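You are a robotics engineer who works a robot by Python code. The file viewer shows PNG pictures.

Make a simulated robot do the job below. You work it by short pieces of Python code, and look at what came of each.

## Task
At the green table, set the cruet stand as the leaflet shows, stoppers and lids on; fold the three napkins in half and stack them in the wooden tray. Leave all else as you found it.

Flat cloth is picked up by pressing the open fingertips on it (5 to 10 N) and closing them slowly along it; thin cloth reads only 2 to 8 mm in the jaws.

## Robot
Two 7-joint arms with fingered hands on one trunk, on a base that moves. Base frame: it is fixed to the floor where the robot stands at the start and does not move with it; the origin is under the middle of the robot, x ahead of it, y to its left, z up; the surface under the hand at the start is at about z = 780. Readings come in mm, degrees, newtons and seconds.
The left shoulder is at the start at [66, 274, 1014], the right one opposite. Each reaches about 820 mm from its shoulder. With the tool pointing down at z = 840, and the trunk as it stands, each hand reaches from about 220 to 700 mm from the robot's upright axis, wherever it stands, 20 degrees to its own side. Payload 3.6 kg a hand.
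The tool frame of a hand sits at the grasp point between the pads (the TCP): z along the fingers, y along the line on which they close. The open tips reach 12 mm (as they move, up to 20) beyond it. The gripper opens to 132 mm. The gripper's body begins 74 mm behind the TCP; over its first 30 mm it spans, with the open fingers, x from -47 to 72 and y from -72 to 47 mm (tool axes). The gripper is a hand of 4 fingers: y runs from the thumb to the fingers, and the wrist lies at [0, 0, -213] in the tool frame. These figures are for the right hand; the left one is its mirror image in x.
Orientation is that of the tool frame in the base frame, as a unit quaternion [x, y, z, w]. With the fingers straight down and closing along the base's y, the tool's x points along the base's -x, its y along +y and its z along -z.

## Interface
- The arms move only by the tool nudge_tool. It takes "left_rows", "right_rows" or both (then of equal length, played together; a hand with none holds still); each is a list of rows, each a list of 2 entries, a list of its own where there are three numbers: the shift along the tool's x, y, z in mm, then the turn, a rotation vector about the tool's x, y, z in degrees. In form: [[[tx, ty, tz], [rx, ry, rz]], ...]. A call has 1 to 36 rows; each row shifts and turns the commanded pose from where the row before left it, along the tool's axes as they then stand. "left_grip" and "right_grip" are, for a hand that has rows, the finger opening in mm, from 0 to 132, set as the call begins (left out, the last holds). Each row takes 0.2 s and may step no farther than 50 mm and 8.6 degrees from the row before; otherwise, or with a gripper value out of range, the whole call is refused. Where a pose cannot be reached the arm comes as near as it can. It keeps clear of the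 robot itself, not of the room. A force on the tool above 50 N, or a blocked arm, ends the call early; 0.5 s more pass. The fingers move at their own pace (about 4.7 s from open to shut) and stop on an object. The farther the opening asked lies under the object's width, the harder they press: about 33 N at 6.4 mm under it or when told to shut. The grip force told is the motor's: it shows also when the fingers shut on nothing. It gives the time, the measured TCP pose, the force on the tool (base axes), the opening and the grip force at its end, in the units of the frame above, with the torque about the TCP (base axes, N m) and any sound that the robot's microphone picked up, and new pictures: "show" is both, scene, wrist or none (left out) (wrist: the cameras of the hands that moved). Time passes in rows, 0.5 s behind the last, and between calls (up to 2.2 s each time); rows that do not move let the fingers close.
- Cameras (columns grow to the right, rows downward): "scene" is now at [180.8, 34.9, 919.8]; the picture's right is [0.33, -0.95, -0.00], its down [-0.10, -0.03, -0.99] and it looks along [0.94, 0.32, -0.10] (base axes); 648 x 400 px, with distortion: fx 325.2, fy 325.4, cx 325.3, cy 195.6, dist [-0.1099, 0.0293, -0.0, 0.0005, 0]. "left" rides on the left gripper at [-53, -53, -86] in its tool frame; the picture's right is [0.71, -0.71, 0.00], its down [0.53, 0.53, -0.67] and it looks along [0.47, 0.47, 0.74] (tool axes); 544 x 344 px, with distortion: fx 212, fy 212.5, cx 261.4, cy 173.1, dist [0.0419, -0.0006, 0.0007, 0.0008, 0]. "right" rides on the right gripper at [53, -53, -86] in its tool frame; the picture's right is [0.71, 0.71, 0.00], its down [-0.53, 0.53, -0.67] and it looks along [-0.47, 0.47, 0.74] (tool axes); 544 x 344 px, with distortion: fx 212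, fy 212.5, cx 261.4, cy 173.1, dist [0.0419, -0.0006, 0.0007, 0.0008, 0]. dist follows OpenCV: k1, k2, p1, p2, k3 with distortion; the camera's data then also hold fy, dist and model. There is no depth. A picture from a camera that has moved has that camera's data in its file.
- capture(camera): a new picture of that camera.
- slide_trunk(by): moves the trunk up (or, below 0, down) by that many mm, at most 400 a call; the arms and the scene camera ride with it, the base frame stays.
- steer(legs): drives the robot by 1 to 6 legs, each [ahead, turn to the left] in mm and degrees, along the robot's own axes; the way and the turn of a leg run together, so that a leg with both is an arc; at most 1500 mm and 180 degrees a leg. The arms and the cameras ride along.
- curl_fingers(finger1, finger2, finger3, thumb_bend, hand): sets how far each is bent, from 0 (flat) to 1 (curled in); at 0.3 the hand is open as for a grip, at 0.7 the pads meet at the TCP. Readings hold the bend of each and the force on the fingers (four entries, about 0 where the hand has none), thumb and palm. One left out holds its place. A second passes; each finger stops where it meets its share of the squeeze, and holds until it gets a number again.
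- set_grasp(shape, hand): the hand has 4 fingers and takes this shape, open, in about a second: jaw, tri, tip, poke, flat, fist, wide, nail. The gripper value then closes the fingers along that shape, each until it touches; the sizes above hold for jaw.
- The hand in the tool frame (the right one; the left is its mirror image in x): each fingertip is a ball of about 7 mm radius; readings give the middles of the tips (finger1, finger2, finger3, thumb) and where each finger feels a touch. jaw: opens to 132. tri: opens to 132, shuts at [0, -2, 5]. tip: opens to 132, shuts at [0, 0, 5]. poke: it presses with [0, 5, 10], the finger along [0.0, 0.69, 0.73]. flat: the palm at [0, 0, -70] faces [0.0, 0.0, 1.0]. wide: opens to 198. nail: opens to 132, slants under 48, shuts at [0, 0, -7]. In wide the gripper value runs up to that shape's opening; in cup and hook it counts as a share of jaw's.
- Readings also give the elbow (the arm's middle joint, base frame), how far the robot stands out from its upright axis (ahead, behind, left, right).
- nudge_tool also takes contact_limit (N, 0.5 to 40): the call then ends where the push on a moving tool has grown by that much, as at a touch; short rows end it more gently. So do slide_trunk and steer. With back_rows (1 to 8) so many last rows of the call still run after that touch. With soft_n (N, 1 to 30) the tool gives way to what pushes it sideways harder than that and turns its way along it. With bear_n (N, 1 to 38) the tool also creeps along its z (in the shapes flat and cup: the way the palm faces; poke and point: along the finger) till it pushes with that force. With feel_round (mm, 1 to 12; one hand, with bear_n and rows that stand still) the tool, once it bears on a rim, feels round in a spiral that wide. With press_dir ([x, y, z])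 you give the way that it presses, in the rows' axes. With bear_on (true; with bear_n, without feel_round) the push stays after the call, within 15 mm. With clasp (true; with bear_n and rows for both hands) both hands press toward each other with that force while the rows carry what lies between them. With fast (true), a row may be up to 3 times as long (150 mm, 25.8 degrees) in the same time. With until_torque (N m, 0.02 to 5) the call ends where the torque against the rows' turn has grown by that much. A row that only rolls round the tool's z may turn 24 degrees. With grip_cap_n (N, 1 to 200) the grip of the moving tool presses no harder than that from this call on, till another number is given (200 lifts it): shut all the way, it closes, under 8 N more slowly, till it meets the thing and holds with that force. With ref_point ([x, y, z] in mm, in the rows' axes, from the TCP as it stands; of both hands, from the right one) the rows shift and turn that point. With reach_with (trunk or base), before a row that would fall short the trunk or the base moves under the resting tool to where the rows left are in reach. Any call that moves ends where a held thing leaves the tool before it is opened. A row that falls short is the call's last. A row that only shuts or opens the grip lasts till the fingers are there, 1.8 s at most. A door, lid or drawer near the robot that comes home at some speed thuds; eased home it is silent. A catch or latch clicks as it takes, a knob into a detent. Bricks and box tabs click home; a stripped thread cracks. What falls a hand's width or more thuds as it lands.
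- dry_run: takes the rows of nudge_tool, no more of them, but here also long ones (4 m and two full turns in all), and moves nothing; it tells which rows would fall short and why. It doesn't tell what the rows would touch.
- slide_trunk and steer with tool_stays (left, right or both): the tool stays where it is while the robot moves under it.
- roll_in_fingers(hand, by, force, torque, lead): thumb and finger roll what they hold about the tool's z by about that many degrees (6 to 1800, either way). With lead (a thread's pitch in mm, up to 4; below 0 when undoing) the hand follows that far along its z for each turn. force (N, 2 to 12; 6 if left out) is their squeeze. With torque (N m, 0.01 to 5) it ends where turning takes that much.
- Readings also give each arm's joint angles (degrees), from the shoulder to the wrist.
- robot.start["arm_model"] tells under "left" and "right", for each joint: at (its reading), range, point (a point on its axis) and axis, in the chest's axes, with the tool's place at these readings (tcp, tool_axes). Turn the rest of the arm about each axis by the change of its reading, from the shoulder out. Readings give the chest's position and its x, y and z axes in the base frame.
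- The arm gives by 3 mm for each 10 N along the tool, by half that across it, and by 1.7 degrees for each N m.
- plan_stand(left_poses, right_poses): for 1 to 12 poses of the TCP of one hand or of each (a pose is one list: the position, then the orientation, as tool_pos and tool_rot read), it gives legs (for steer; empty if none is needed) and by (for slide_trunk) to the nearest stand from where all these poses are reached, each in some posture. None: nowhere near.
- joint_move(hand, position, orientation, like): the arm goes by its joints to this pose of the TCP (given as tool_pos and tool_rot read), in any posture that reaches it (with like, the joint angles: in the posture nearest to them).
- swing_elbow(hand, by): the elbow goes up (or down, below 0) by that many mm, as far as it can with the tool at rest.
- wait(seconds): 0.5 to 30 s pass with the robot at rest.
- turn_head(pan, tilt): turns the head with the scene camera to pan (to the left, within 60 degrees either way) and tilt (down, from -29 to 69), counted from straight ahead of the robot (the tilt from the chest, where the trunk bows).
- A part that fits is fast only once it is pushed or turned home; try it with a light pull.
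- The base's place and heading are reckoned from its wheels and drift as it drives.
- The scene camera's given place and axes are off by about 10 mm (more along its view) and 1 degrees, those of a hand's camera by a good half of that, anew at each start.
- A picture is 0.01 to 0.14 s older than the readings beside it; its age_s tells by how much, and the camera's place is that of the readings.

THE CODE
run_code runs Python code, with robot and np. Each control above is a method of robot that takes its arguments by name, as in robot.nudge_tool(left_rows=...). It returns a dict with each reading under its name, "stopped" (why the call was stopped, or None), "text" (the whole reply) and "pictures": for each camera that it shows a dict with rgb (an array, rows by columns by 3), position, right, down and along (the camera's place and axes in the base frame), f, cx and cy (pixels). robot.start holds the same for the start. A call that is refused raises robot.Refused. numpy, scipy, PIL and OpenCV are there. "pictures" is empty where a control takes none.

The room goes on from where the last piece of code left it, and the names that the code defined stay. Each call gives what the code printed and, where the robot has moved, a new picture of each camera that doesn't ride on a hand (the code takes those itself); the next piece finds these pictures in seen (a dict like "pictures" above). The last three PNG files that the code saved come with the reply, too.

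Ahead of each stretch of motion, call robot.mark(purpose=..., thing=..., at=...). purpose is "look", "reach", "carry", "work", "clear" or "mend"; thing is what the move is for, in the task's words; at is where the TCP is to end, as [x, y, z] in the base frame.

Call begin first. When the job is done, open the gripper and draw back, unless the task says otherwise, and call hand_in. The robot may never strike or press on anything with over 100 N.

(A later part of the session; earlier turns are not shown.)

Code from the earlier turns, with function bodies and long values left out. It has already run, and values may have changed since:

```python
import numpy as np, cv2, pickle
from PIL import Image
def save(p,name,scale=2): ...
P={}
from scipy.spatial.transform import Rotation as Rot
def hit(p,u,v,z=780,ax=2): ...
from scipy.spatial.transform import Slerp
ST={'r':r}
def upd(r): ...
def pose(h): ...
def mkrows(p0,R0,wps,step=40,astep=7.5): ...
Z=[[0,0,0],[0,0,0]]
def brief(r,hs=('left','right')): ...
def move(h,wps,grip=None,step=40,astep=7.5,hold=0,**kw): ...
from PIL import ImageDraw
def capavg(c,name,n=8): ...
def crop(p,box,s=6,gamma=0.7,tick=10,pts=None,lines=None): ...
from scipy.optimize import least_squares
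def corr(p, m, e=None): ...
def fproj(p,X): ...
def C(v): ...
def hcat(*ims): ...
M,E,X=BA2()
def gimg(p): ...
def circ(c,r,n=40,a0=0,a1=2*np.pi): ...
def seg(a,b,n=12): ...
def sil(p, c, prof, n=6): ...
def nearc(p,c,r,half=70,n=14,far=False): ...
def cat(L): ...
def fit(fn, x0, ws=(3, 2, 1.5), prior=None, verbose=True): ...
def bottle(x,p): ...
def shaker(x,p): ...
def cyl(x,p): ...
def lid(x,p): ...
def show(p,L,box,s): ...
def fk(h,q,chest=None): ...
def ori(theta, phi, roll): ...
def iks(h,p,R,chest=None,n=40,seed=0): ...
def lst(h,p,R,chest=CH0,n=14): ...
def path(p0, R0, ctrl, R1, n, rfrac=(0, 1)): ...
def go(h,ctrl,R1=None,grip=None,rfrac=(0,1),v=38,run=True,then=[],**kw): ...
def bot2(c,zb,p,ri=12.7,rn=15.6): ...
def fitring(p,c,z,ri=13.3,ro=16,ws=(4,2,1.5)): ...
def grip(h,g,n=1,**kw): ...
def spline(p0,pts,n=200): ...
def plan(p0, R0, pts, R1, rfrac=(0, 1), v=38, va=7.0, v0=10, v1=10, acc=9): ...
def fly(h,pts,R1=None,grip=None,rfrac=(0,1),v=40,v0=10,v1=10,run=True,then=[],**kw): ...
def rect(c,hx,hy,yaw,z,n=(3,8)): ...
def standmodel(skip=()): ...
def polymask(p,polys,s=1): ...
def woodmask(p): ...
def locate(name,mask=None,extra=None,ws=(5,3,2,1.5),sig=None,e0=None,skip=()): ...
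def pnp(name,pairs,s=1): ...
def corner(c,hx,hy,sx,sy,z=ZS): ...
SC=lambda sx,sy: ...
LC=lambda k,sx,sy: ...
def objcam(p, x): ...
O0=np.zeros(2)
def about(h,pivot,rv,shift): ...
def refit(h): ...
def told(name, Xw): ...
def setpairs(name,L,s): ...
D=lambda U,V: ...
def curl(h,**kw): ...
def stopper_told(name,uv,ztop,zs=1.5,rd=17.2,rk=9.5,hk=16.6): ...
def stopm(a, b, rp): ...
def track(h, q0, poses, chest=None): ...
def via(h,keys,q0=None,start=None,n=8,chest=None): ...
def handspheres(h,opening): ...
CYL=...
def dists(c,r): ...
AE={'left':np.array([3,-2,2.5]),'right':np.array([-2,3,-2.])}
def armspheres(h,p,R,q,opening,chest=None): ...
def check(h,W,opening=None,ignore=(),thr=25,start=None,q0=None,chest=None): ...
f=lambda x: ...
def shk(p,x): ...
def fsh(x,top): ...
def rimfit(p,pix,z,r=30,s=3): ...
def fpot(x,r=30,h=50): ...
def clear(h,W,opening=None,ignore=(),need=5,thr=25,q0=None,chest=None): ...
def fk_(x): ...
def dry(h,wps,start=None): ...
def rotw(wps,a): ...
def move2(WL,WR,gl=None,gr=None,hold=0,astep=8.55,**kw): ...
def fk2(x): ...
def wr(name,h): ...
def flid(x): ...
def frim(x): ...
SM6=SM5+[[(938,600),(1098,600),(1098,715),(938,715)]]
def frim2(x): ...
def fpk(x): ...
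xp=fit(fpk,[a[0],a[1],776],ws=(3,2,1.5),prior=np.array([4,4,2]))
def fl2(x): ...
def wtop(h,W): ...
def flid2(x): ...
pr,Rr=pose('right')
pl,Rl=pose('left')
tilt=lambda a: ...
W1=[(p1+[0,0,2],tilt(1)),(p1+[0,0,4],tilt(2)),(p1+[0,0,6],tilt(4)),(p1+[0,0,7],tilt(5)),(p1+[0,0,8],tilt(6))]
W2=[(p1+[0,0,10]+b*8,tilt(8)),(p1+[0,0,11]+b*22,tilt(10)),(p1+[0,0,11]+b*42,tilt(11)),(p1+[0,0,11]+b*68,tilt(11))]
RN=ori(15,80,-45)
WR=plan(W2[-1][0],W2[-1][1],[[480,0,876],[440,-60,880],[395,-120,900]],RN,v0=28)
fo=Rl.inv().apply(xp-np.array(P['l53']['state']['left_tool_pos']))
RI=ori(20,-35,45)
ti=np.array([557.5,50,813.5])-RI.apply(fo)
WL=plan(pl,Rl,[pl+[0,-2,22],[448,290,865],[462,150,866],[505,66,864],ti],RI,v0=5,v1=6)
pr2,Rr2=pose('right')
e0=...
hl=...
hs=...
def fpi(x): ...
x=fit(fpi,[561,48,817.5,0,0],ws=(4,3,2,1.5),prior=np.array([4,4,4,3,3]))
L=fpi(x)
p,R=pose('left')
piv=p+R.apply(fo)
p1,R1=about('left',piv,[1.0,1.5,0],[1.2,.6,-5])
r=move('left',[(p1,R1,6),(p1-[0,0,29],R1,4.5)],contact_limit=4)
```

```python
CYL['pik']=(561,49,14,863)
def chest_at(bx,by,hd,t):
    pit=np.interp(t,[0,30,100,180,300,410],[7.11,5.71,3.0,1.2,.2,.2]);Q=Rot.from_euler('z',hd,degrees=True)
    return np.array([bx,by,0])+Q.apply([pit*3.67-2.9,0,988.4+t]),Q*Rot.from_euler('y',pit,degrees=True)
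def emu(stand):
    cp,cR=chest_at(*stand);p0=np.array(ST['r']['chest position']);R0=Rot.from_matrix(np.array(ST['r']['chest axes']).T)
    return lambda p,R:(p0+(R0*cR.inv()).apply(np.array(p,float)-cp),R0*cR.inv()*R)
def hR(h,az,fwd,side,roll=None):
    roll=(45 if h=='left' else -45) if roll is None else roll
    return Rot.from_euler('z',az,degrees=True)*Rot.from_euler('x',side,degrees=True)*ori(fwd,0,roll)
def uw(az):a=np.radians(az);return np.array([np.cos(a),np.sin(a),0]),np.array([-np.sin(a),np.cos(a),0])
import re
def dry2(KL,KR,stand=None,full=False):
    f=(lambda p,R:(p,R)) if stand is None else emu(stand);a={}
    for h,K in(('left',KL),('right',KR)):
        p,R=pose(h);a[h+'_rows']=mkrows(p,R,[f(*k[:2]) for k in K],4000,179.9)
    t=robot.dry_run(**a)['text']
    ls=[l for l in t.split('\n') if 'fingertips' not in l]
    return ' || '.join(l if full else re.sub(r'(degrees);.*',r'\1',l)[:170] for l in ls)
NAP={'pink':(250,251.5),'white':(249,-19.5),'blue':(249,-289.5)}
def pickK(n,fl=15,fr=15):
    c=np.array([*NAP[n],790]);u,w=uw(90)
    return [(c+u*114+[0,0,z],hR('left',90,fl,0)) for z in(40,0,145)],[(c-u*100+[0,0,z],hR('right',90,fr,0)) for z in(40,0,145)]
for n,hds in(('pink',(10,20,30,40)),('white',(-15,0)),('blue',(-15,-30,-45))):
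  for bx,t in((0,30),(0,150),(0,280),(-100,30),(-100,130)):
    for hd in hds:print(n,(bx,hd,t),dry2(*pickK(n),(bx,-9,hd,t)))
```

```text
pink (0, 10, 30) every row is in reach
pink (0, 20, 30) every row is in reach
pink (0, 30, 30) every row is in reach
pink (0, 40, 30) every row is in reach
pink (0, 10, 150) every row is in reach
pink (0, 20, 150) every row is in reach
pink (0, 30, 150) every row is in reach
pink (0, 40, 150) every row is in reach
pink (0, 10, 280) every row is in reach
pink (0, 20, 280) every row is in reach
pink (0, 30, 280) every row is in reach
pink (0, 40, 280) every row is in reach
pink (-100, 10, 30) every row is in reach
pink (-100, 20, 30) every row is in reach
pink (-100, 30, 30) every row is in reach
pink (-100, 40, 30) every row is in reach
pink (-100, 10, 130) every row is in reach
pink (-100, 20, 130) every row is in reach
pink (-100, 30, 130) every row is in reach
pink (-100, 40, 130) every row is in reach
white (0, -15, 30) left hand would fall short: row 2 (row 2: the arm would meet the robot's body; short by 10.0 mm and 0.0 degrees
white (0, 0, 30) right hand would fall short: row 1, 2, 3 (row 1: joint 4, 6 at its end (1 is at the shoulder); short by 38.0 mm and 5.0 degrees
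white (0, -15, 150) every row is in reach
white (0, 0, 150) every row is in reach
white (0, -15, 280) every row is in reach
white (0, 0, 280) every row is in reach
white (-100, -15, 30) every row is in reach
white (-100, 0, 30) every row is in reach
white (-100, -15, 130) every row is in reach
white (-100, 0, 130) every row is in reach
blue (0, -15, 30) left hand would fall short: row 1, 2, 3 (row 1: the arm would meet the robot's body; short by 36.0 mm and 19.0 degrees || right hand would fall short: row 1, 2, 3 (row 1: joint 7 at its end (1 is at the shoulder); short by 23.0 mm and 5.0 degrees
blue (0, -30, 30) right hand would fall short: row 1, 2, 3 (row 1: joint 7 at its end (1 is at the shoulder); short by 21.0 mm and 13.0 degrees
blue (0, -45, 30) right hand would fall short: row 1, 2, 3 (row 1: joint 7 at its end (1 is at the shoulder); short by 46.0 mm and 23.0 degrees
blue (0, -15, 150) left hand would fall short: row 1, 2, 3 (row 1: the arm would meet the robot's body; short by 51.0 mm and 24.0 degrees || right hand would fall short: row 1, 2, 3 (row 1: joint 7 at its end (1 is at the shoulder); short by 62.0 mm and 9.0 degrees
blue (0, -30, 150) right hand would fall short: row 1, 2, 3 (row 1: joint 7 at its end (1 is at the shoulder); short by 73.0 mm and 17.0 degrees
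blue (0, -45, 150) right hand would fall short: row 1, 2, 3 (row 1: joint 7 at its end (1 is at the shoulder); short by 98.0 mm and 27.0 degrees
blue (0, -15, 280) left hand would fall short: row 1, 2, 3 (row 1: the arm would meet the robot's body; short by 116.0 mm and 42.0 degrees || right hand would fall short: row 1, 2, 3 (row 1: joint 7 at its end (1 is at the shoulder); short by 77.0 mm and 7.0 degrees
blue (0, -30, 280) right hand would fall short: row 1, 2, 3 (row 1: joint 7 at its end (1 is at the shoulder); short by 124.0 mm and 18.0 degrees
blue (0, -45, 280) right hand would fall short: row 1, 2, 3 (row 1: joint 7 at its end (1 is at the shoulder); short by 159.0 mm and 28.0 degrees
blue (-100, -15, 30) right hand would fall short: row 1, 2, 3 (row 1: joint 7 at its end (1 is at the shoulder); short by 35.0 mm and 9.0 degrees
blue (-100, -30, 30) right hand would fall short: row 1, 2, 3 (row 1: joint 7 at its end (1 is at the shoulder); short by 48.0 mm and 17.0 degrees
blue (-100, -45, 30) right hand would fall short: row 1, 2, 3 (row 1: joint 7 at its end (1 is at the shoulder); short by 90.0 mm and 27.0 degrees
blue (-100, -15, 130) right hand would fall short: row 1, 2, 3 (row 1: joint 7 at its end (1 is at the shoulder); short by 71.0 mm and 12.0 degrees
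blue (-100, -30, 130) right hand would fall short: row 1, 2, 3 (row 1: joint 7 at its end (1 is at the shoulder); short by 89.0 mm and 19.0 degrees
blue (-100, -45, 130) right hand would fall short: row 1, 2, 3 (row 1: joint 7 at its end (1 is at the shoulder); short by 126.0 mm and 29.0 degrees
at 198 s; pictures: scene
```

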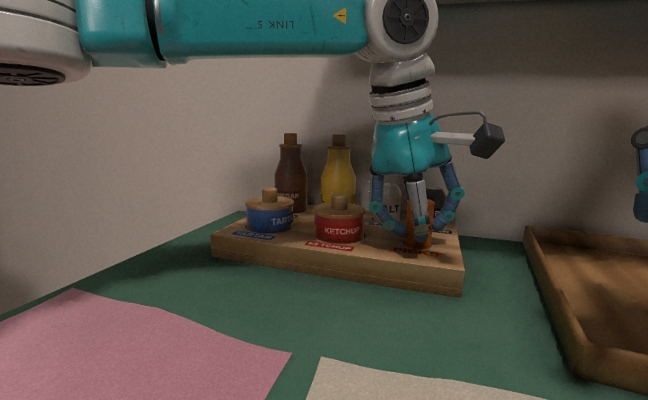

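```python
TC=np.array([543,-172.5,0]);TA=-6.7;ut,wt=uw(TA)
def trayK(opt,far=(30,40),near=(20,0),rolls=None):
    sg=1 if opt=='L' else -1;hf,hn=('left','right') if opt=='L' else ('right','left')
    rl=rolls or ({'left':45,'right':-45} if opt=='L' else {'left':-135,'right':135})
    K={hf:[],hn:[]}
    for s,z,k in((-62,932,1),(0,900,.8),(60,818,.4)):
        K[hf].append((TC+ut*114+wt*s*sg+[0,0,z],hR(hf,TA,far[0],-sg*far[1]*k,rl[hf])))
        K[hn].append((TC-ut*100+wt*s*sg+[0,0,z],hR(hn,TA,near[0],-sg*near[1],rl[hn])))
    return K['left'],K['right']
def room(KL,KR,stand):
    cp,cR=chest_at(*stand);ch=(cp,cR.as_matrix().T);o=[]
    for h,K in(('left',KL),('right',KR)):
        f=emu(stand);p,R=pose(h);p1,R1=f(*K[0]);sl=Slerp([0,1],Rot.concatenate([R,R1]))
        q=track(h,ST['r'][h+'_joint angles'],[(p+(p1-p)*t,sl(t)) for t in np.linspace(.1,1,8)])[-1][0]
        T=track(h,q,K,ch);b={}
        for (q,e),(p,R) in zip(T,K):
            c,r,nm=armspheres(h,np.array(p),R,q,8,ch)
            for k,d in dists(c,r).items():
                j=np.argmin(d)
                if d[j]<b.get(k,(12,))[0]:b[k]=(round(float(d[j])),nm[j])
        o.append((h[0],b,round(fk(h,T[0][0],ch)[0][3][2])))
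    return o
for opt,hds in(('L',(10,0,-10,-20,-30)),('R',(10,0,-10,-20))):
  for t in(30,130):
    for hd in hds:
        K=trayK(opt);st=(0,-9,hd,t);print(opt,st,dry2(*K,st),room(*K,st))
```

```text
L (0, -9, 10, 30) left hand would fall short: row 1, 2, 3 (row 1: the arm would meet the robot's body; short by 182.0 mm and 29.0 degrees [('l', {'shelf': (-2, 'wrist'), 'tray': (-1, 'finger')}, 1046), ('r', {'tray': (-2, 'finger')}, 1054)]
L (0, -9, 0, 30) left hand would fall short: row 1, 2, 3 (row 1: the arm would meet the robot's body; short by 82.0 mm and 19.0 degrees [('l', {'shelf': (-1, 'wrist'), 'tray': (-1, 'finger')}, 1053), ('r', {'tray': (-2, 'finger')}, 1040)]
L (0, -9, -10, 30) every row is in reach [('l', {'shelf': (2, 'wrist'), 'tray': (-1, 'finger')}, 1035), ('r', {'tray': (-2, 'finger')}, 1036)]
L (0, -9, -20, 30) every row is in reach [('l', {'shelf': (0, 'wrist'), 'tray': (-1, 'finger')}, 1015), ('r', {'tray': (-2, 'finger')}, 1040)]
L (0, -9, -30, 30) every row is in reach [('l', {'shelf': (-2, 'wrist'), 'tray': (-1, 'finger')}, 1003), ('r', {'tray': (-2, 'finger')}, 1047)]
L (0, -9, 10, 130) left hand would fall short: row 1, 2, 3 (row 1: the arm would meet the robot's body; short by 180.0 mm and 30.0 degrees [('l', {'shelf': (-6, 'fore'), 'tray': (-1, 'finger')}, 1098), ('r', {'tray': (-2, 'finger')}, 1087)]
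L (0, -9, 0, 130) left hand would fall short: row 1, 2, 3 (row 1: the arm would meet the robot's body; short by 88.0 mm and 23.0 degrees [('l', {'shelf': (-6, 'fore'), 'tray': (-1, 'finger')}, 1100), ('r', {'tray': (-2, 'finger')}, 1071)]
L (0, -9, -10, 130) every row is in reach [('l', {'shelf': (-6, 'fore'), 'tray': (-1, 'finger')}, 1092), ('r', {'tray': (-2, 'finger')}, 1068)]
L (0, -9, -20, 130) every row is in reach [('l', {'shelf': (0, 'wrist'), 'tray': (-1, 'finger')}, 1065), ('r', {'tray': (-2, 'finger')}, 1072)]
L (0, -9, -30, 130) every row is in reach [('l', {'shelf': (-2, 'wrist'), 'tray': (-1, 'finger')}, 1050), ('r', {'tray': (-2, 'finger')}, 1081)]
R (0, -9, 10, 30) left hand would fall short: row 1, 2, 3 (row 1: joint 7 at its end (1 is at the shoulder); short by 111.0 mm and 80.0 degrees || right hand would fall short: row 1, 2, 3 (row 1: joint 7 at its end (1 is at the shoulder); short by 131.0 mm and 44.0 degrees [('l', {'tray': (4, 'finger')}, 1225), ('r', {'shelf': (-26, 'fore'), 'leaflet': (-5, 'fore'), 'tray': (-4, 'finger')}, 1234)]
R (0, -9, 0, 30) left hand would fall short: row 1, 2, 3 (row 1: joint 7 at its end (1 is at the shoulder); short by 79.0 mm and 72.0 degrees || right hand would fall short: row 1, 2, 3 (row 1: joint 7 at its end (1 is at the shoulder); short by 157.0 mm and 52.0 degrees [('l', {'tray': (4, 'finger')}, 1263), ('r', {'shelf': (-22, 'fore'), 'leaflet': (1, 'fore'), 'tray': (-4, 'finger')}, 1214)]
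R (0, -9, -10, 30) left hand would fall short: row 1, 2, 3 (row 1: joint 7 at its end (1 is at the shoulder); short by 66.0 mm and 62.0 degrees || right hand would fall short: row 1, 2, 3 (row 1: joint 7 at its end (1 is at the shoulder); short by 186.0 mm and 57.0 degrees [('l', {'tray': (4, 'finger')}, 1298), ('r', {'shelf': (-15, 'fore'), 'leaflet': (8, 'fore'), 'tray': (-4, 'finger')}, 1181)]
R (0, -9, -20, 30) left hand would fall short: row 1, 2, 3 (row 1: joint 7 at its end (1 is at the shoulder); short by 72.0 mm and 52.0 degrees || right hand would fall short: row 1, 2, 3 (row 1: joint 7 at its end (1 is at the shoulder); short by 214.0 mm and 59.0 degrees [('l', {'tray': (4, 'finger')}, 1321), ('r', {'shelf': (-3, 'fore'), 'tray': (-4, 'finger')}, 1127)]
R (0, -9, 10, 130) left hand would fall short: row 1, 2, 3 (row 1: joint 7 at its end (1 is at the shoulder); short by 97.0 mm and 80.0 degrees [('l', {'tray': (4, 'finger')}, 1276), ('r', {'shelf': (-29, 'fore'), 'leaflet': (-16, 'fore'), 'tray': (-4, 'finger')}, 1251)]
R (0, -9, 0, 130) left hand would fall short: row 1, 2, 3 (row 1: joint 7 at its end (1 is at the shoulder); short by 60.0 mm and 72.0 degrees [('l', {'tray': (4, 'finger')}, 1314), ('r', {'shelf': (-29, 'fore'), 'leaflet': (-7, 'fore'), 'tray': (-4, 'finger')}, 1249)]
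R (0, -9, -10, 130) left hand would fall short: row 1, 2, 3 (row 1: joint 7 at its end (1 is at the shoulder); short by 47.0 mm and 62.0 degrees || right hand would fall short: row 1, 2 (row 1: joint 7 at its end (1 is at the shoulder); short by 169.0 mm and 48.0 degrees [('l', {'tray': (4, 'finger')}, 1347), ('r', {'shelf': (-23, 'fore'), 'leaflet': (0, 'fore'), 'tray': (-4, 'finger')}, 1220)]
R (0, -9, -20, 130) left hand would fall short: row 1, 2, 3 (row 1: joint 7 at its end (1 is at the shoulder); short by 59.0 mm and 51.0 degrees || right hand would fall short: row 1, 2, 3 (row 1: joint 7 at its end (1 is at the shoulder); short by 205.0 mm and 54.0 degrees [('l', {'tray': (4, 'finger')}, 1366), ('r', {'shelf': (-2, 'fore'), 'tray': (-4, 'finger')}, 1122)]
at 198 s; pictures: scene
```

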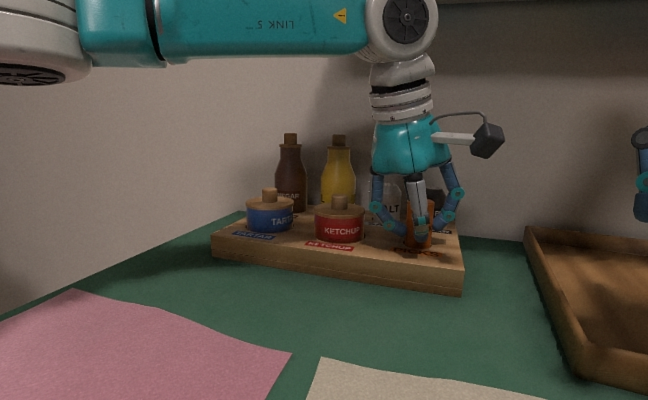

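```python
def rows2(WL,WR,astep=8.55):
    rs={h:mkrows(*pose(h),Wx,50,astep) if Wx else [] for h,Wx in(('left',WL),('right',WR))};n=max(map(len,rs.values()))
    return {h+'_rows':v+[Z]*(n-len(v)) for h,v in rs.items()}
def dryw(WL,WR):
    a=rows2(WL,WR);t=robot.dry_run(**a)['text'];ls=[l for l in t.split('\n') if 'fingertips' not in l];print(len(a['left_rows']),'rows:',' || '.join(ls)[:600]);return 'every row is in reach' in t
def gap2(WL,WR,ol=None,orr=None):
    n=max(len(WL),len(WR));WL=list(WL)+[WL[-1]]*(n-len(WL));WR=list(WR)+[WR[-1]]*(n-len(WR));S={}
    for h,Wx,o in(('left',WL,ol),('right',WR,orr)):
        T=track(h,ST['r'][h+'_joint angles'],[w[:2] for w in Wx]);S[h]=[armspheres(h,np.array(w[0]),w[1],q,ST['r'][h+'_opening'] if o is None else o) for w,(q,e) in zip(Wx,T)]
    b=(1e9,)
    for i,((c1,r1,n1),(c2,r2,n2)) in enumerate(zip(S['left'],S['right'])):
        d=np.linalg.norm(c1[:,None]-c2[None],axis=2)-r1[:,None]-r2[None];j,k=np.unravel_index(d.argmin(),d.shape)
        if d[j,k]<b[0]:b=(round(float(d[j,k])),n1[j],n2[k],i)
    print('gap between arms',b);return b[0]
pl,Rl=pose('left');pr,Rr=pose('right')
zt=Rl.apply([0,0,1]);fw=zt[:2]/np.linalg.norm(zt[:2]);b=-np.r_[fw,0];tv=np.array([fw[1],-fw[0],0]);tilt=lambda a:Rot.from_rotvec(np.radians(a)*tv)*Rl
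W1=[(pl,Rl),(pl+[0,0,1],Rl),(pl+[0,0,4],Rl),(pl+[0,0,14],tilt(2)),(pl+[0,0,28]+b*1,tilt(6)),(pl+[0,0,38]+b*6,tilt(9)),(pl+[0,0,42]+b*24,tilt(10))]
q=clear('left',W1,46,need=3,thr=15);print(wtop('left',W1))
OP=57;RHO=OP/2+7;FW=15
def pinchpose(h,pt,az,ztop,rho=RHO,roll=None):
    # TCP so that the middle between the two lower fingertips stands on pt (true frame), at height ztop
    R=hR(h,az,FW,0,roll);u,w=uw(az);f=u*np.cos(np.radians(FW))+np.array([0,0,np.sin(np.radians(FW))])
    return np.array([pt[0],pt[1],ztop+8])-R.apply([0,0,5])+f*rho*.7071-AE[h],R
hL,RLn=pinchpose('left',(250.5,377-24),90,781+35);hRr,RRn=pinchpose('right',(248,126+12),90,781+35);print(hL,hRr)
WL=plan(W1[-1][0],W1[-1][1],[[470,115,880],[370,270,872],[280,355,856],hL],RLn,v0=22,rfrac=(.08,1))
WR=[(pr,Rr)]*4+plan(pr,Rr,[[345,0,888],[285,110,862],hRr],RRn,v=26)
clear('left',WL,OP,need=6,q0=q);clear('right',WR,OP,need=6);dryw(W1+WL,[(pr,Rr)]*7+WR);gap2(WL,WR)
```

```text
7 rows; ikerr 0.0 q [  89.   32.  -65.   90. -107.   73. -102.] {'pik': (6.2, 'finger', 3), 'l2': (6.8, 'finger', 0), 'stand': (7.4, 'finger', 0), 'ket': (9.0, 'finger', 0)}
[(508, 87, np.float64(1076.4)), (508, 87, np.float64(1077.4)), (508, 87, np.float64(1080.4)), (502, 92, np.float64(1088.5)), (490, 100, np.float64(1097.8)), (477, 109, np.float64(1103.9)), (460, 121, np.float64(1106.8))]
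1106.8
[247.2  376.95 831.83] [249.5  158.45 838.83]
20 rows; ikerr 0.2 q [ 56.  80. -44. 144. -94. 106.  20.] {'pik': (23.1, 'finger', 0), 'l2': (23.8, 'finger', 0)}
18 rows; ikerr 0.0 q [  89.    7.  -65.  108.   75.  -90. -101.] {}
27 rows: every row is in reach
gap between arms (105, 'finger', 'finger', 16)
at 198 s; pictures: scene
```

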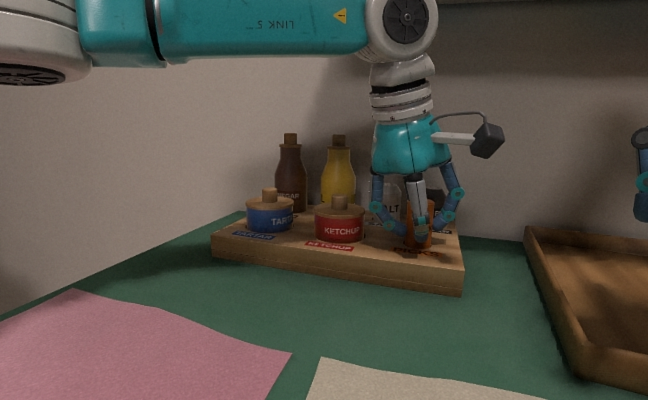

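```python
robot.mark(purpose='clear',thing='picks',at=list(W1[-1][0]))
r=move('left',W1,grip=46)
robot.mark(purpose='reach',thing='pink napkin',at=list(hL))
r=move2(WL,WR,gl=OP,gr=OP)
r=upd(robot.slide_trunk(by=80,tool_stays='both'));brief(r);print(r['chest position'],r['chest axes'])
capavg('left','l60');capavg('right','r60');capavg('scene','s60');save(P['l60'],'a.png',3);save(P['r60'],'b.png',3)
```

```text
t 201.3 stopped None
left [538.6, 64.9, 874.0] [0.622, 0.745, 0.021, 0.241] F [0.9, -1.1, -1.1] T [0.1, 0.05, 0.03] open 44.7 g 0.0 ff [0.0, 0.0, 0.0, 0.0, 0.0, 0.1] q [89.6, 31.8, -65.3, 89.9, -106.4, 72.6, -102.3] elb [312.8, 371.7, 1032.0]
["left joints allow a turn about the tool's z of: [70.0, -310.0]"]
t 205.8 stopped None
left [249.2, 378.4, 830.0] [-0.376, 0.918, 0.118, 0.053] F [1.0, 0.4, 0.0] T [-0.06, 0.16, 0.04] open 56.4 g 0.0 ff [0.0, 0.1, 0.1, 0.0, 0.0, 0.0] q [52.4, 79.0, -39.5, 143.9, -94.8, 108.4, 19.3] elb [104.1, 574.1, 1011.2]
right [249.3, 158.5, 839.4] [0.916, -0.379, -0.052, -0.121] F [0.6, 0.0, 0.2] T [-0.01, 0.07, 0.03] open 58.0 g 0.0 ff [0.1, 0.0, 0.0, 0.1, 0.1, 0.0] q [89.5, 7.2, -64.8, 107.8, 75.5, -88.9, -100.1] elb [390.1, -143.9, 992.0]
["left joints allow a turn about the tool's z of: [190.0, -150.0]", "right joints allow a turn about the tool's z of: [180.0, -70.0]"]
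t 207.4 stopped None
left [249.5, 378.3, 829.4] [-0.377, 0.917, 0.119, 0.052] F [0.8, 0.7, 0.2] T [-0.09, 0.12, 0.03] open 56.4 g 0.2 ff [0.0, 0.0, 0.0, 0.0, 0.0, 0.1] q [42.7, 73.0, -50.0, 139.3, -112.3, 102.9, 16.8] elb [90.9, 566.9, 1045.2]
right [249.5, 158.9, 838.7] [0.916, -0.38, -0.051, -0.121] F [0.7, 0.2, -0.3] T [-0.02, 0.09, 0.03] open 58.0 g 0.0 ff [0.1, 0.0, 0.0, 0.0, 0.0, 0.0] q [79.9, 6.1, -74.3, 104.4, 67.3, -81.5, -103.4] elb [374.1, -156.9, 1030.9]
[11.0, -8.4, 1099.0] [[0.9848, 0.1667, -0.0495], [-0.1669, 0.986, 0.0], [0.0488, 0.0083, 0.9988]]
at 207 s; pictures: scene, a.png, b.png
```

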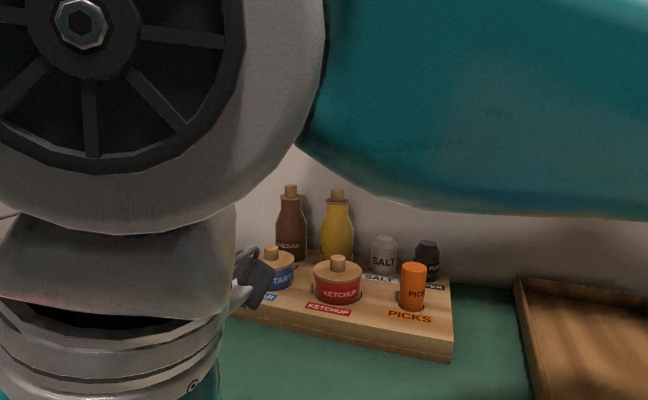

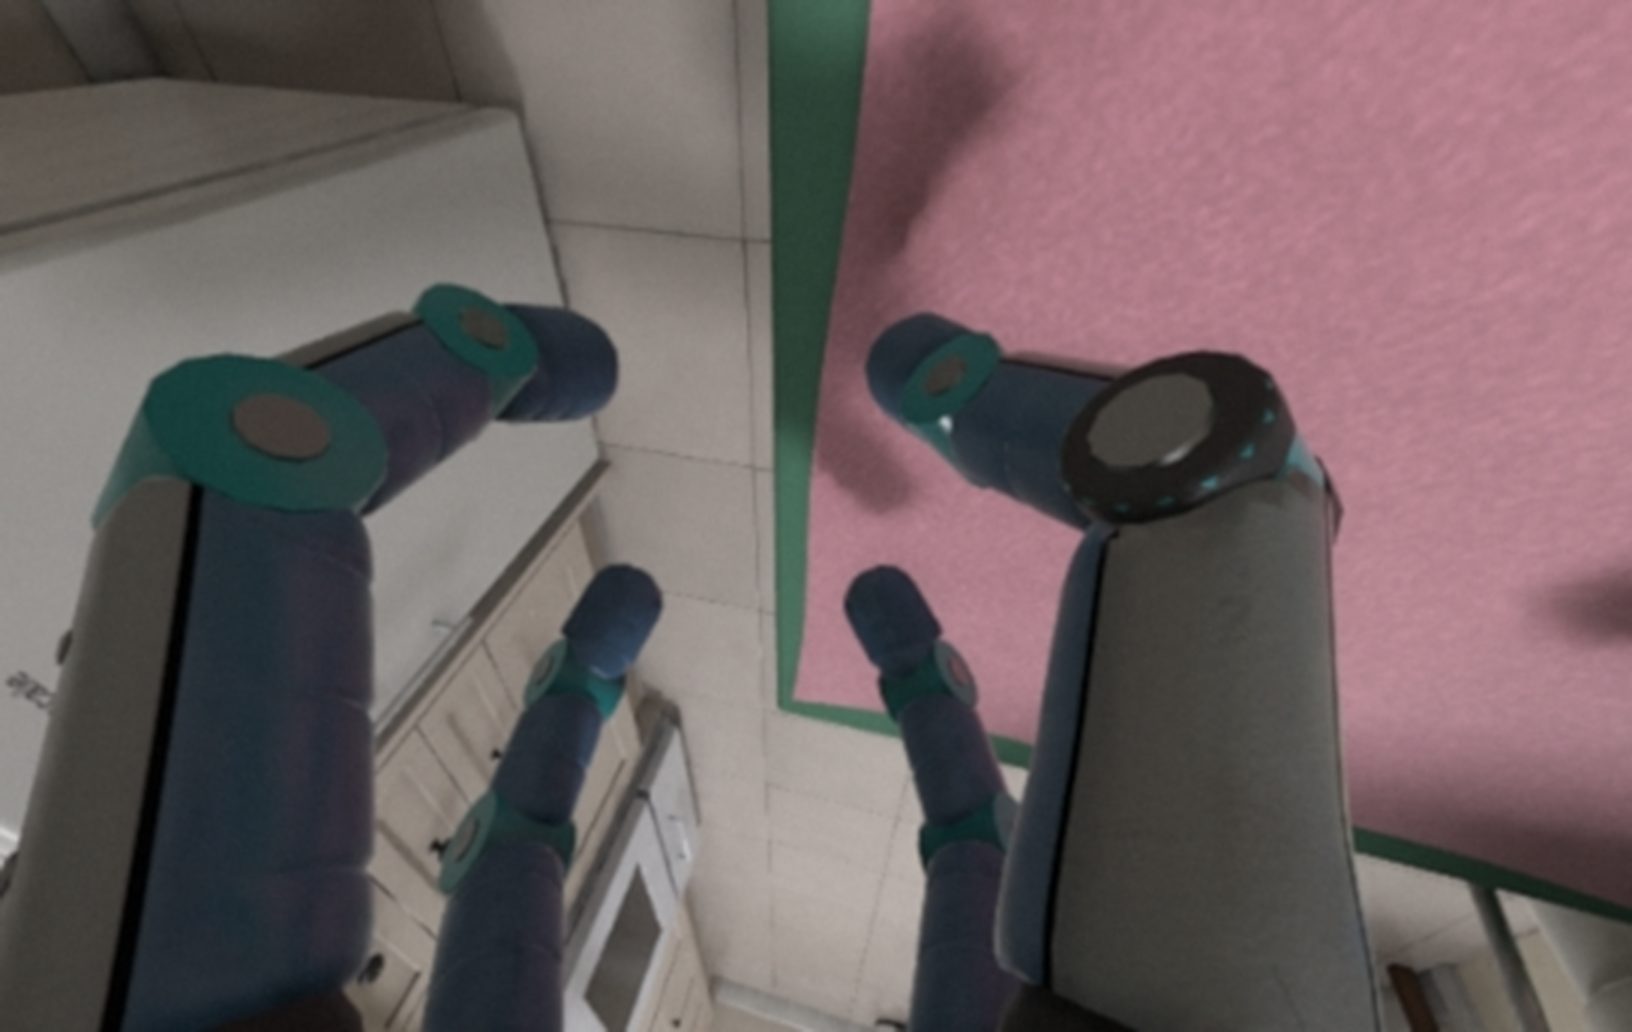

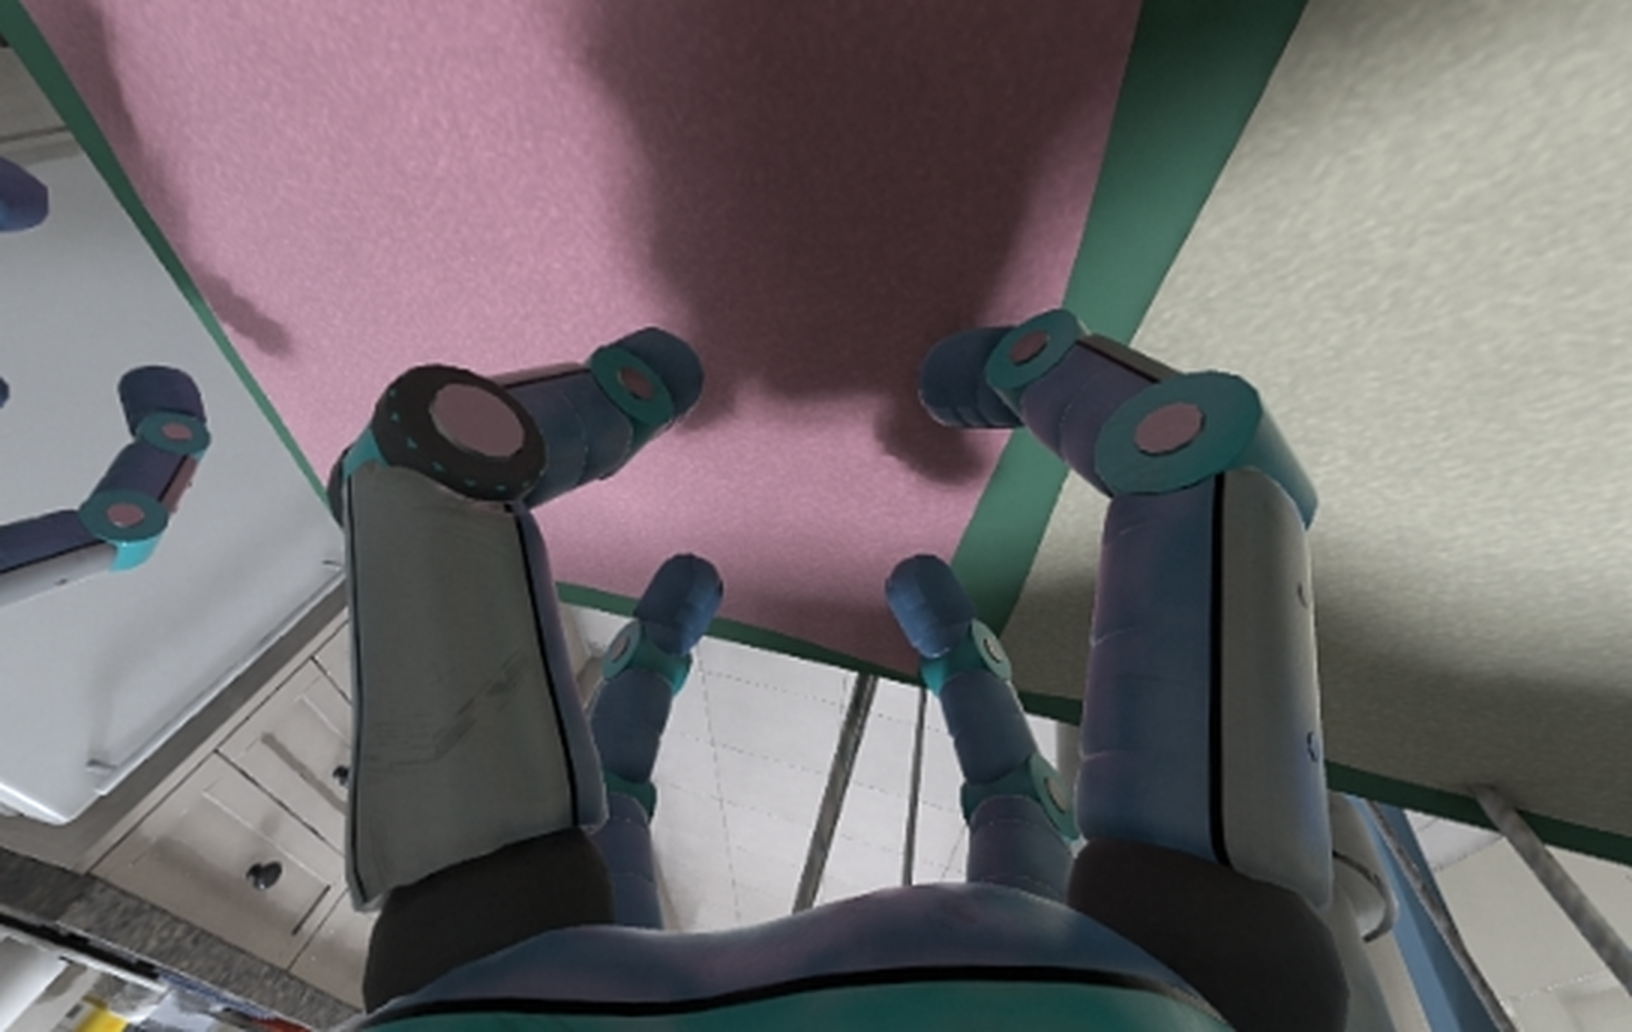

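```python
def ortho(p,z,xr,yr,s=2,grid=50,gamma=.8):
    xs=np.arange(xr[1],xr[0],-1/s);ys=np.arange(yr[1],yr[0],-1/s);Y,Xg=np.meshgrid(ys,xs)
    Q=np.c_[Xg.ravel(),Y.ravel(),np.full(Xg.size,z)];uv=fproj(p,Q);d=(Q-p['position']);ok=(d@p['along'])>.45*np.linalg.norm(d,axis=1);uv[~ok]=-10
    a=cv2.remap((255*(p['rgb']/255.)**gamma).astype(np.uint8),uv[:,0].reshape(Xg.shape).astype(np.float32),uv[:,1].reshape(Xg.shape).astype(np.float32),cv2.INTER_CUBIC)
    im=Image.fromarray(a);dr=ImageDraw.Draw(im)
    for x in range(int(np.ceil(xr[0]/grid))*grid,int(xr[1]),grid):
        dr.text((2,(xr[1]-x)*s-10),str(x),fill=(255,255,0))
        for y in range(int(np.ceil(yr[0]/grid))*grid,int(yr[1]),grid):
            u,v=(yr[1]-y)*s,(xr[1]-x)*s;dr.line([(u-4,v),(u+4,v)],fill=(255,255,0));dr.line([(u,v-4),(u,v+4)],fill=(255,255,0))
    for y in range(int(np.ceil(yr[0]/grid))*grid,int(yr[1]),grid):dr.text(((yr[1]-y)*s,2),str(y),fill=(255,255,0))
    return im
def tcam(name,h):return corr(P[name],M[h],np.r_[AE[h],0,0,0])
cl,cr=tcam('l60','left'),tcam('r60','right')
hcat(ortho(cl,781,(90,400),(100,410),2.5),ortho(cr,781,(90,400),(80,410),2.5)).save('a.png')
ortho(C('s5'),781,(90,420),(-440,400),2).save('b.png')
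print(hit(cl,*D(793,700),781),hit(cl,*D(779,708),779.5))
```

```text
Traceback (most recent call last):
  File "code131", line 16, in <module>
    print(hit(cl,*D(793,700),781),hit(cl,*D(779,708),779.5))
          ~~~^^^^^^^^^^^^^^^^^^^^
  File "code3", line 11, in hit
    o,d=ray(p,u,v); return o+d*(z-o[ax])/d[ax]
        ~~~^^^^^^^
  File "code3", line 8, in ray
    n=cv2.undistortPointsIter(np.array([[[u,v]]],float),K(p),np.array(p['dist'],float),None,None,(3,100,1e-9))[0,0]
                                                        ~^^^
TypeError: 'tuple' object is not callable
at 207 s; pictures: a.png, b.png
```

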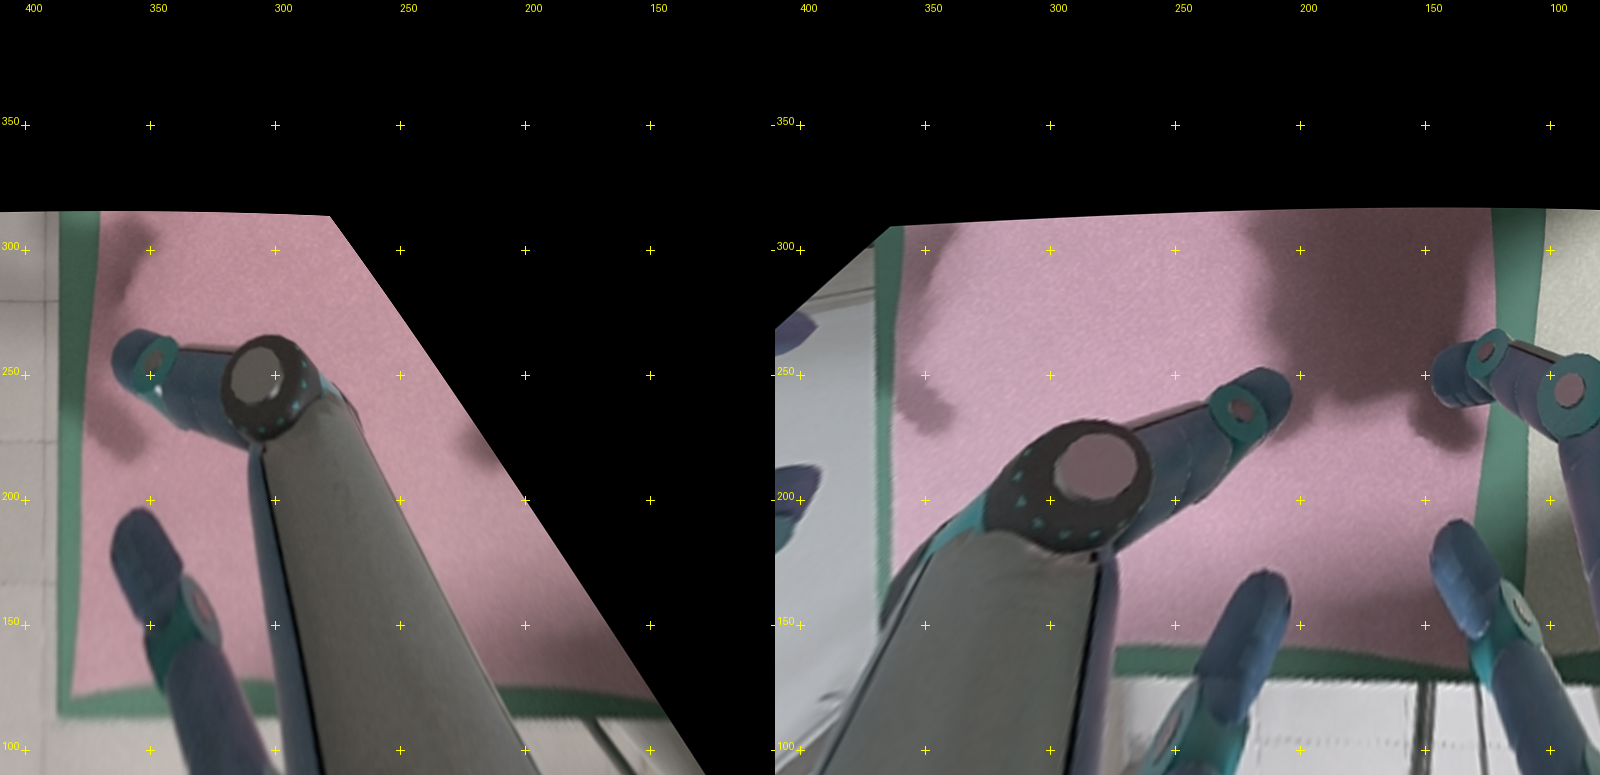

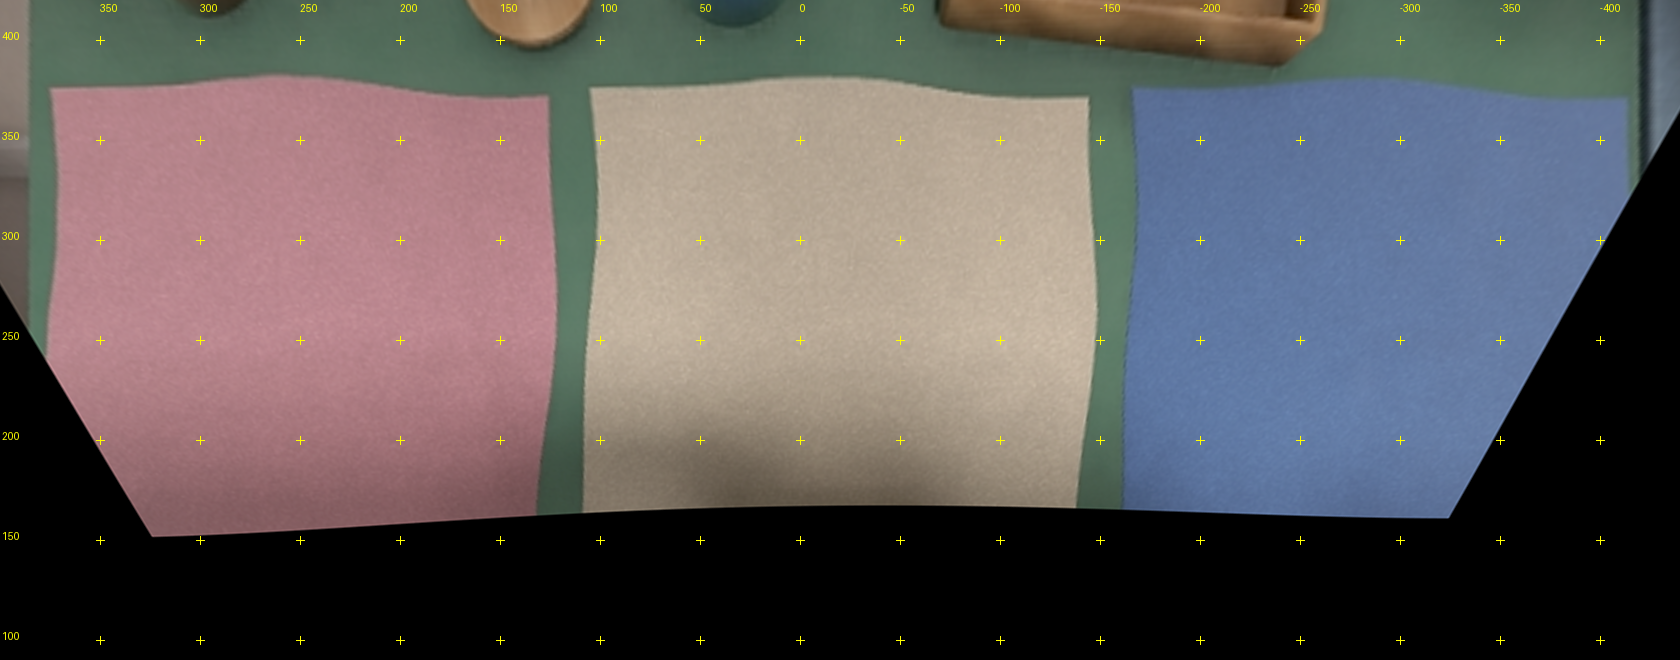

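```python
def K(p):return np.array([[p['f'],0,p['cx']],[0,p.get('fy',p['f']),p['cy']],[0,0,1.]])
print(M)
print(hit(cl,*D(793,700),781),hit(cl,*D(779,708),779.5))
for nm,h in(('l60','left'),('r60','right')):
    s=P[nm]['state'];R=Rot.from_quat(s[h+'_tool_rot']);print(P[nm]['position'],R.inv().apply(np.array(P[nm]['position'])-s[h+'_tool_pos']),R.inv().apply(P[nm]['along']))
for uv in[(560,600),(730,640),(880,675),(1070,720),(1340,792),(1620,862)]:print('edge',hit(cr,*D(*uv),779.5).round(1))
for uv in[(12,50),(120,205),(220,350),(325,505)]:print('left',hit(cr,*D(*uv),779.5).round(1))
for uv in[(800,712),(1020,766),(1370,857),(1620,920)]:print('edge L',hit(cl,*D(*uv),779.5).round(1))
```

```text
{'scene': array([-4.4 , -4.98,  7.36, -0.37, -0.03, -1.07]), 'left': array([ 6.79, -2.34,  8.39,  0.29,  0.12, -0.01]), 'right': array([-4.57, -1.02, -2.76,  0.04, -0.01, -0.14])}
[121.16 381.4  781.  ] [111.4  387.15 779.5 ]
[322.8 355.6 913. ] [-52.12 -52.23 -86.21] [0.47 0.47 0.74]
[324.8 136.4 921.1] [ 53.29 -53.03 -85.53] [-0.47  0.47  0.74]
edge [128.2 275.9 779.5]
edge [126.7 203.4 779.5]
edge [126.1 145.1 779.5]
edge [125.6  79.4 779.5]
edge [121.6  -1.1 779.5]
edge [121.1 -67.9 779.5]
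left [300.1 373.3 779.5]
left [266.6 373.1 779.5]
left [223.5 372.5 779.5]
left [157.2 371.4 779.5]
edge L [112.  379.1 779.5]
edge L [111.2 300.9 779.5]
edge L [109.2 199.1 779.5]
edge L [110.1 142.4 779.5]
at 207 s; pictures: none, as the robot has not moved
```

```python
c5=C('s5');gimg(c5)
def edge_y(y0,xs,w=9):
    out=[]
    for x in xs:
        ys=np.arange(y0-w,y0+w,.25);uv=fproj(c5,np.c_[np.full(len(ys),x),ys,np.full(len(ys),781)])
        col=cv2.remap(c5['rgb'].astype(np.float32),uv[:,0].astype(np.float32)[None],uv[:,1].astype(np.float32)[None],cv2.INTER_LINEAR)[0]
        g=np.linalg.norm(np.gradient(col,axis=0),axis=1);g=np.where(g>.6*g.max(),g,0);out.append((g*ys).sum()/g.sum())
    return np.array(out)
xs=np.arange(170,371,10.);EY={'pinkR':edge_y(127,xs),'whiteL':edge_y(104,xs),'whiteR':edge_y(-143,xs),'blueL':edge_y(-166,xs)};print(EY)
obs=[('x',110.5,779.5,[(560,600),(730,640),(880,675),(1070,720),(1340,792),(1620,862)]),('y',387.5,779.5,[(12,50),(120,205),(220,350),(325,505)]),
 ('pinkR',0,781,[(1140,10),(1105,150),(1068,290),(1010,440),(955,555)]),('whiteL',0,781,[(1300,10),(1222,165),(1135,340),(1050,525),(1010,615)])]
p0=corr(P['r60'],M['right'])
def res(e,sig):
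    c=corr(p0,np.zeros(6),e);o=[]
    for k,v,z,L_ in obs:
        for uv in L_:
            X_=hit(c,*D(*uv),z);sc=np.linalg.norm(X_-c['position'])**2/140/212
            o.append(((X_[0]-v) if k=='x' else (X_[1]-v) if k=='y' else X_[1]-np.interp(X_[0],xs,EY[k]))/sc/.5)
    return np.r_[o,e/sig]
for sig in([5,5,5,.5,.5,.5],[5,5,20,.3,.3,.5],[4,4,3,3,3,3]):
    s=least_squares(res,np.zeros(6),args=(np.array(sig),));print(s.x,s.fun[:-6].round(1))
hs=corr(P['s60'],M['scene'],E['s53']);w,ax,R=wr('s60','right');u=np.cross(ax,[0,0,1]);u/=np.linalg.norm(u);v=np.cross(ax,u);t=np.linspace(0,6.3,60);print(w,ax,hs['position'])
sg=np.sign(ax@(hs['position']-w))
Ls=[fproj(hs,w+ax*a*sg+rr*(np.outer(np.cos(t),u)+np.outer(np.sin(t),v))) for a,rr in((36,22),(36,1),(28,35))]
crop(P['s60'],(0,0,648,400),2,lines=Ls).save('a.png')
```

```text
{'pinkR': array([132.36, 131.35, 130.24, 128.6 , 127.17, 125.5 , 124.57, 123.28, 122.36, 121.98, 121.79, 122.02, 122.63, 123.26, 123.88, 124.49, 125.02, 125.62, 125.93,
       125.88, 125.85]), 'whiteL': array([108.39, 108.46, 108.28, 108.36, 107.99, 107.95, 107.89, 107.38, 106.84, 106.14, 104.37, 103.62, 102.86, 101.9 , 101.42, 101.38, 101.72, 101.97, 102.23,
       103.61, 104.46]), 'whiteR': array([-138.16, -139.12, -140.  , -141.18, -142.65, -144.18, -145.4 , -146.71, -147.11, -148.28, -148.17, -147.82, -147.04, -146.71, -145.63, -145.1 , -144.47,
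       -143.76, -143.91, -144.06, -144.02]), 'blueL': array([-161.84, -161.88, -162.09, -162.11, -162.12, -162.12, -162.04, -163.12, -163.59, -163.72, -165.7 , -165.59, -167.87, -167.64, -168.56, -169.16, -168.19,
       -168.12, -167.52, -167.48, -166.51])}
[-4.88  2.16  1.84  0.57  0.49 -0.07] [ 0.8  0.4  0.6  0.9 -1.4 -0.8  0.1  0.3  0.4  0.2  0.6  0.3 -0.6 -1.  -0.8  1.1  0.8 -2.1 -0.5  1.6]
[-5.13  2.79  2.74  0.42  0.29  0.01] [ 1.1  0.6  0.7  0.8 -1.6 -1.1  0.4  0.4  0.2 -0.1  0.8  0.5 -0.5 -1.  -0.8  0.9  0.7 -2.2 -0.7  1.5]
[-3.99  1.54  0.83  0.72  0.8  -0.17] [ 0.5  0.2  0.5  1.  -1.2 -0.7 -0.3  0.2  0.6  0.8  0.3  0.  -0.7 -1.  -0.7  1.3  1.  -1.9 -0.4  1.6]
[ 248.31  105.97 1040.86] [-0.9  -0.43 -0.11] [ 186.18   42.76 1025.31]
at 207 s; pictures: a.png
```

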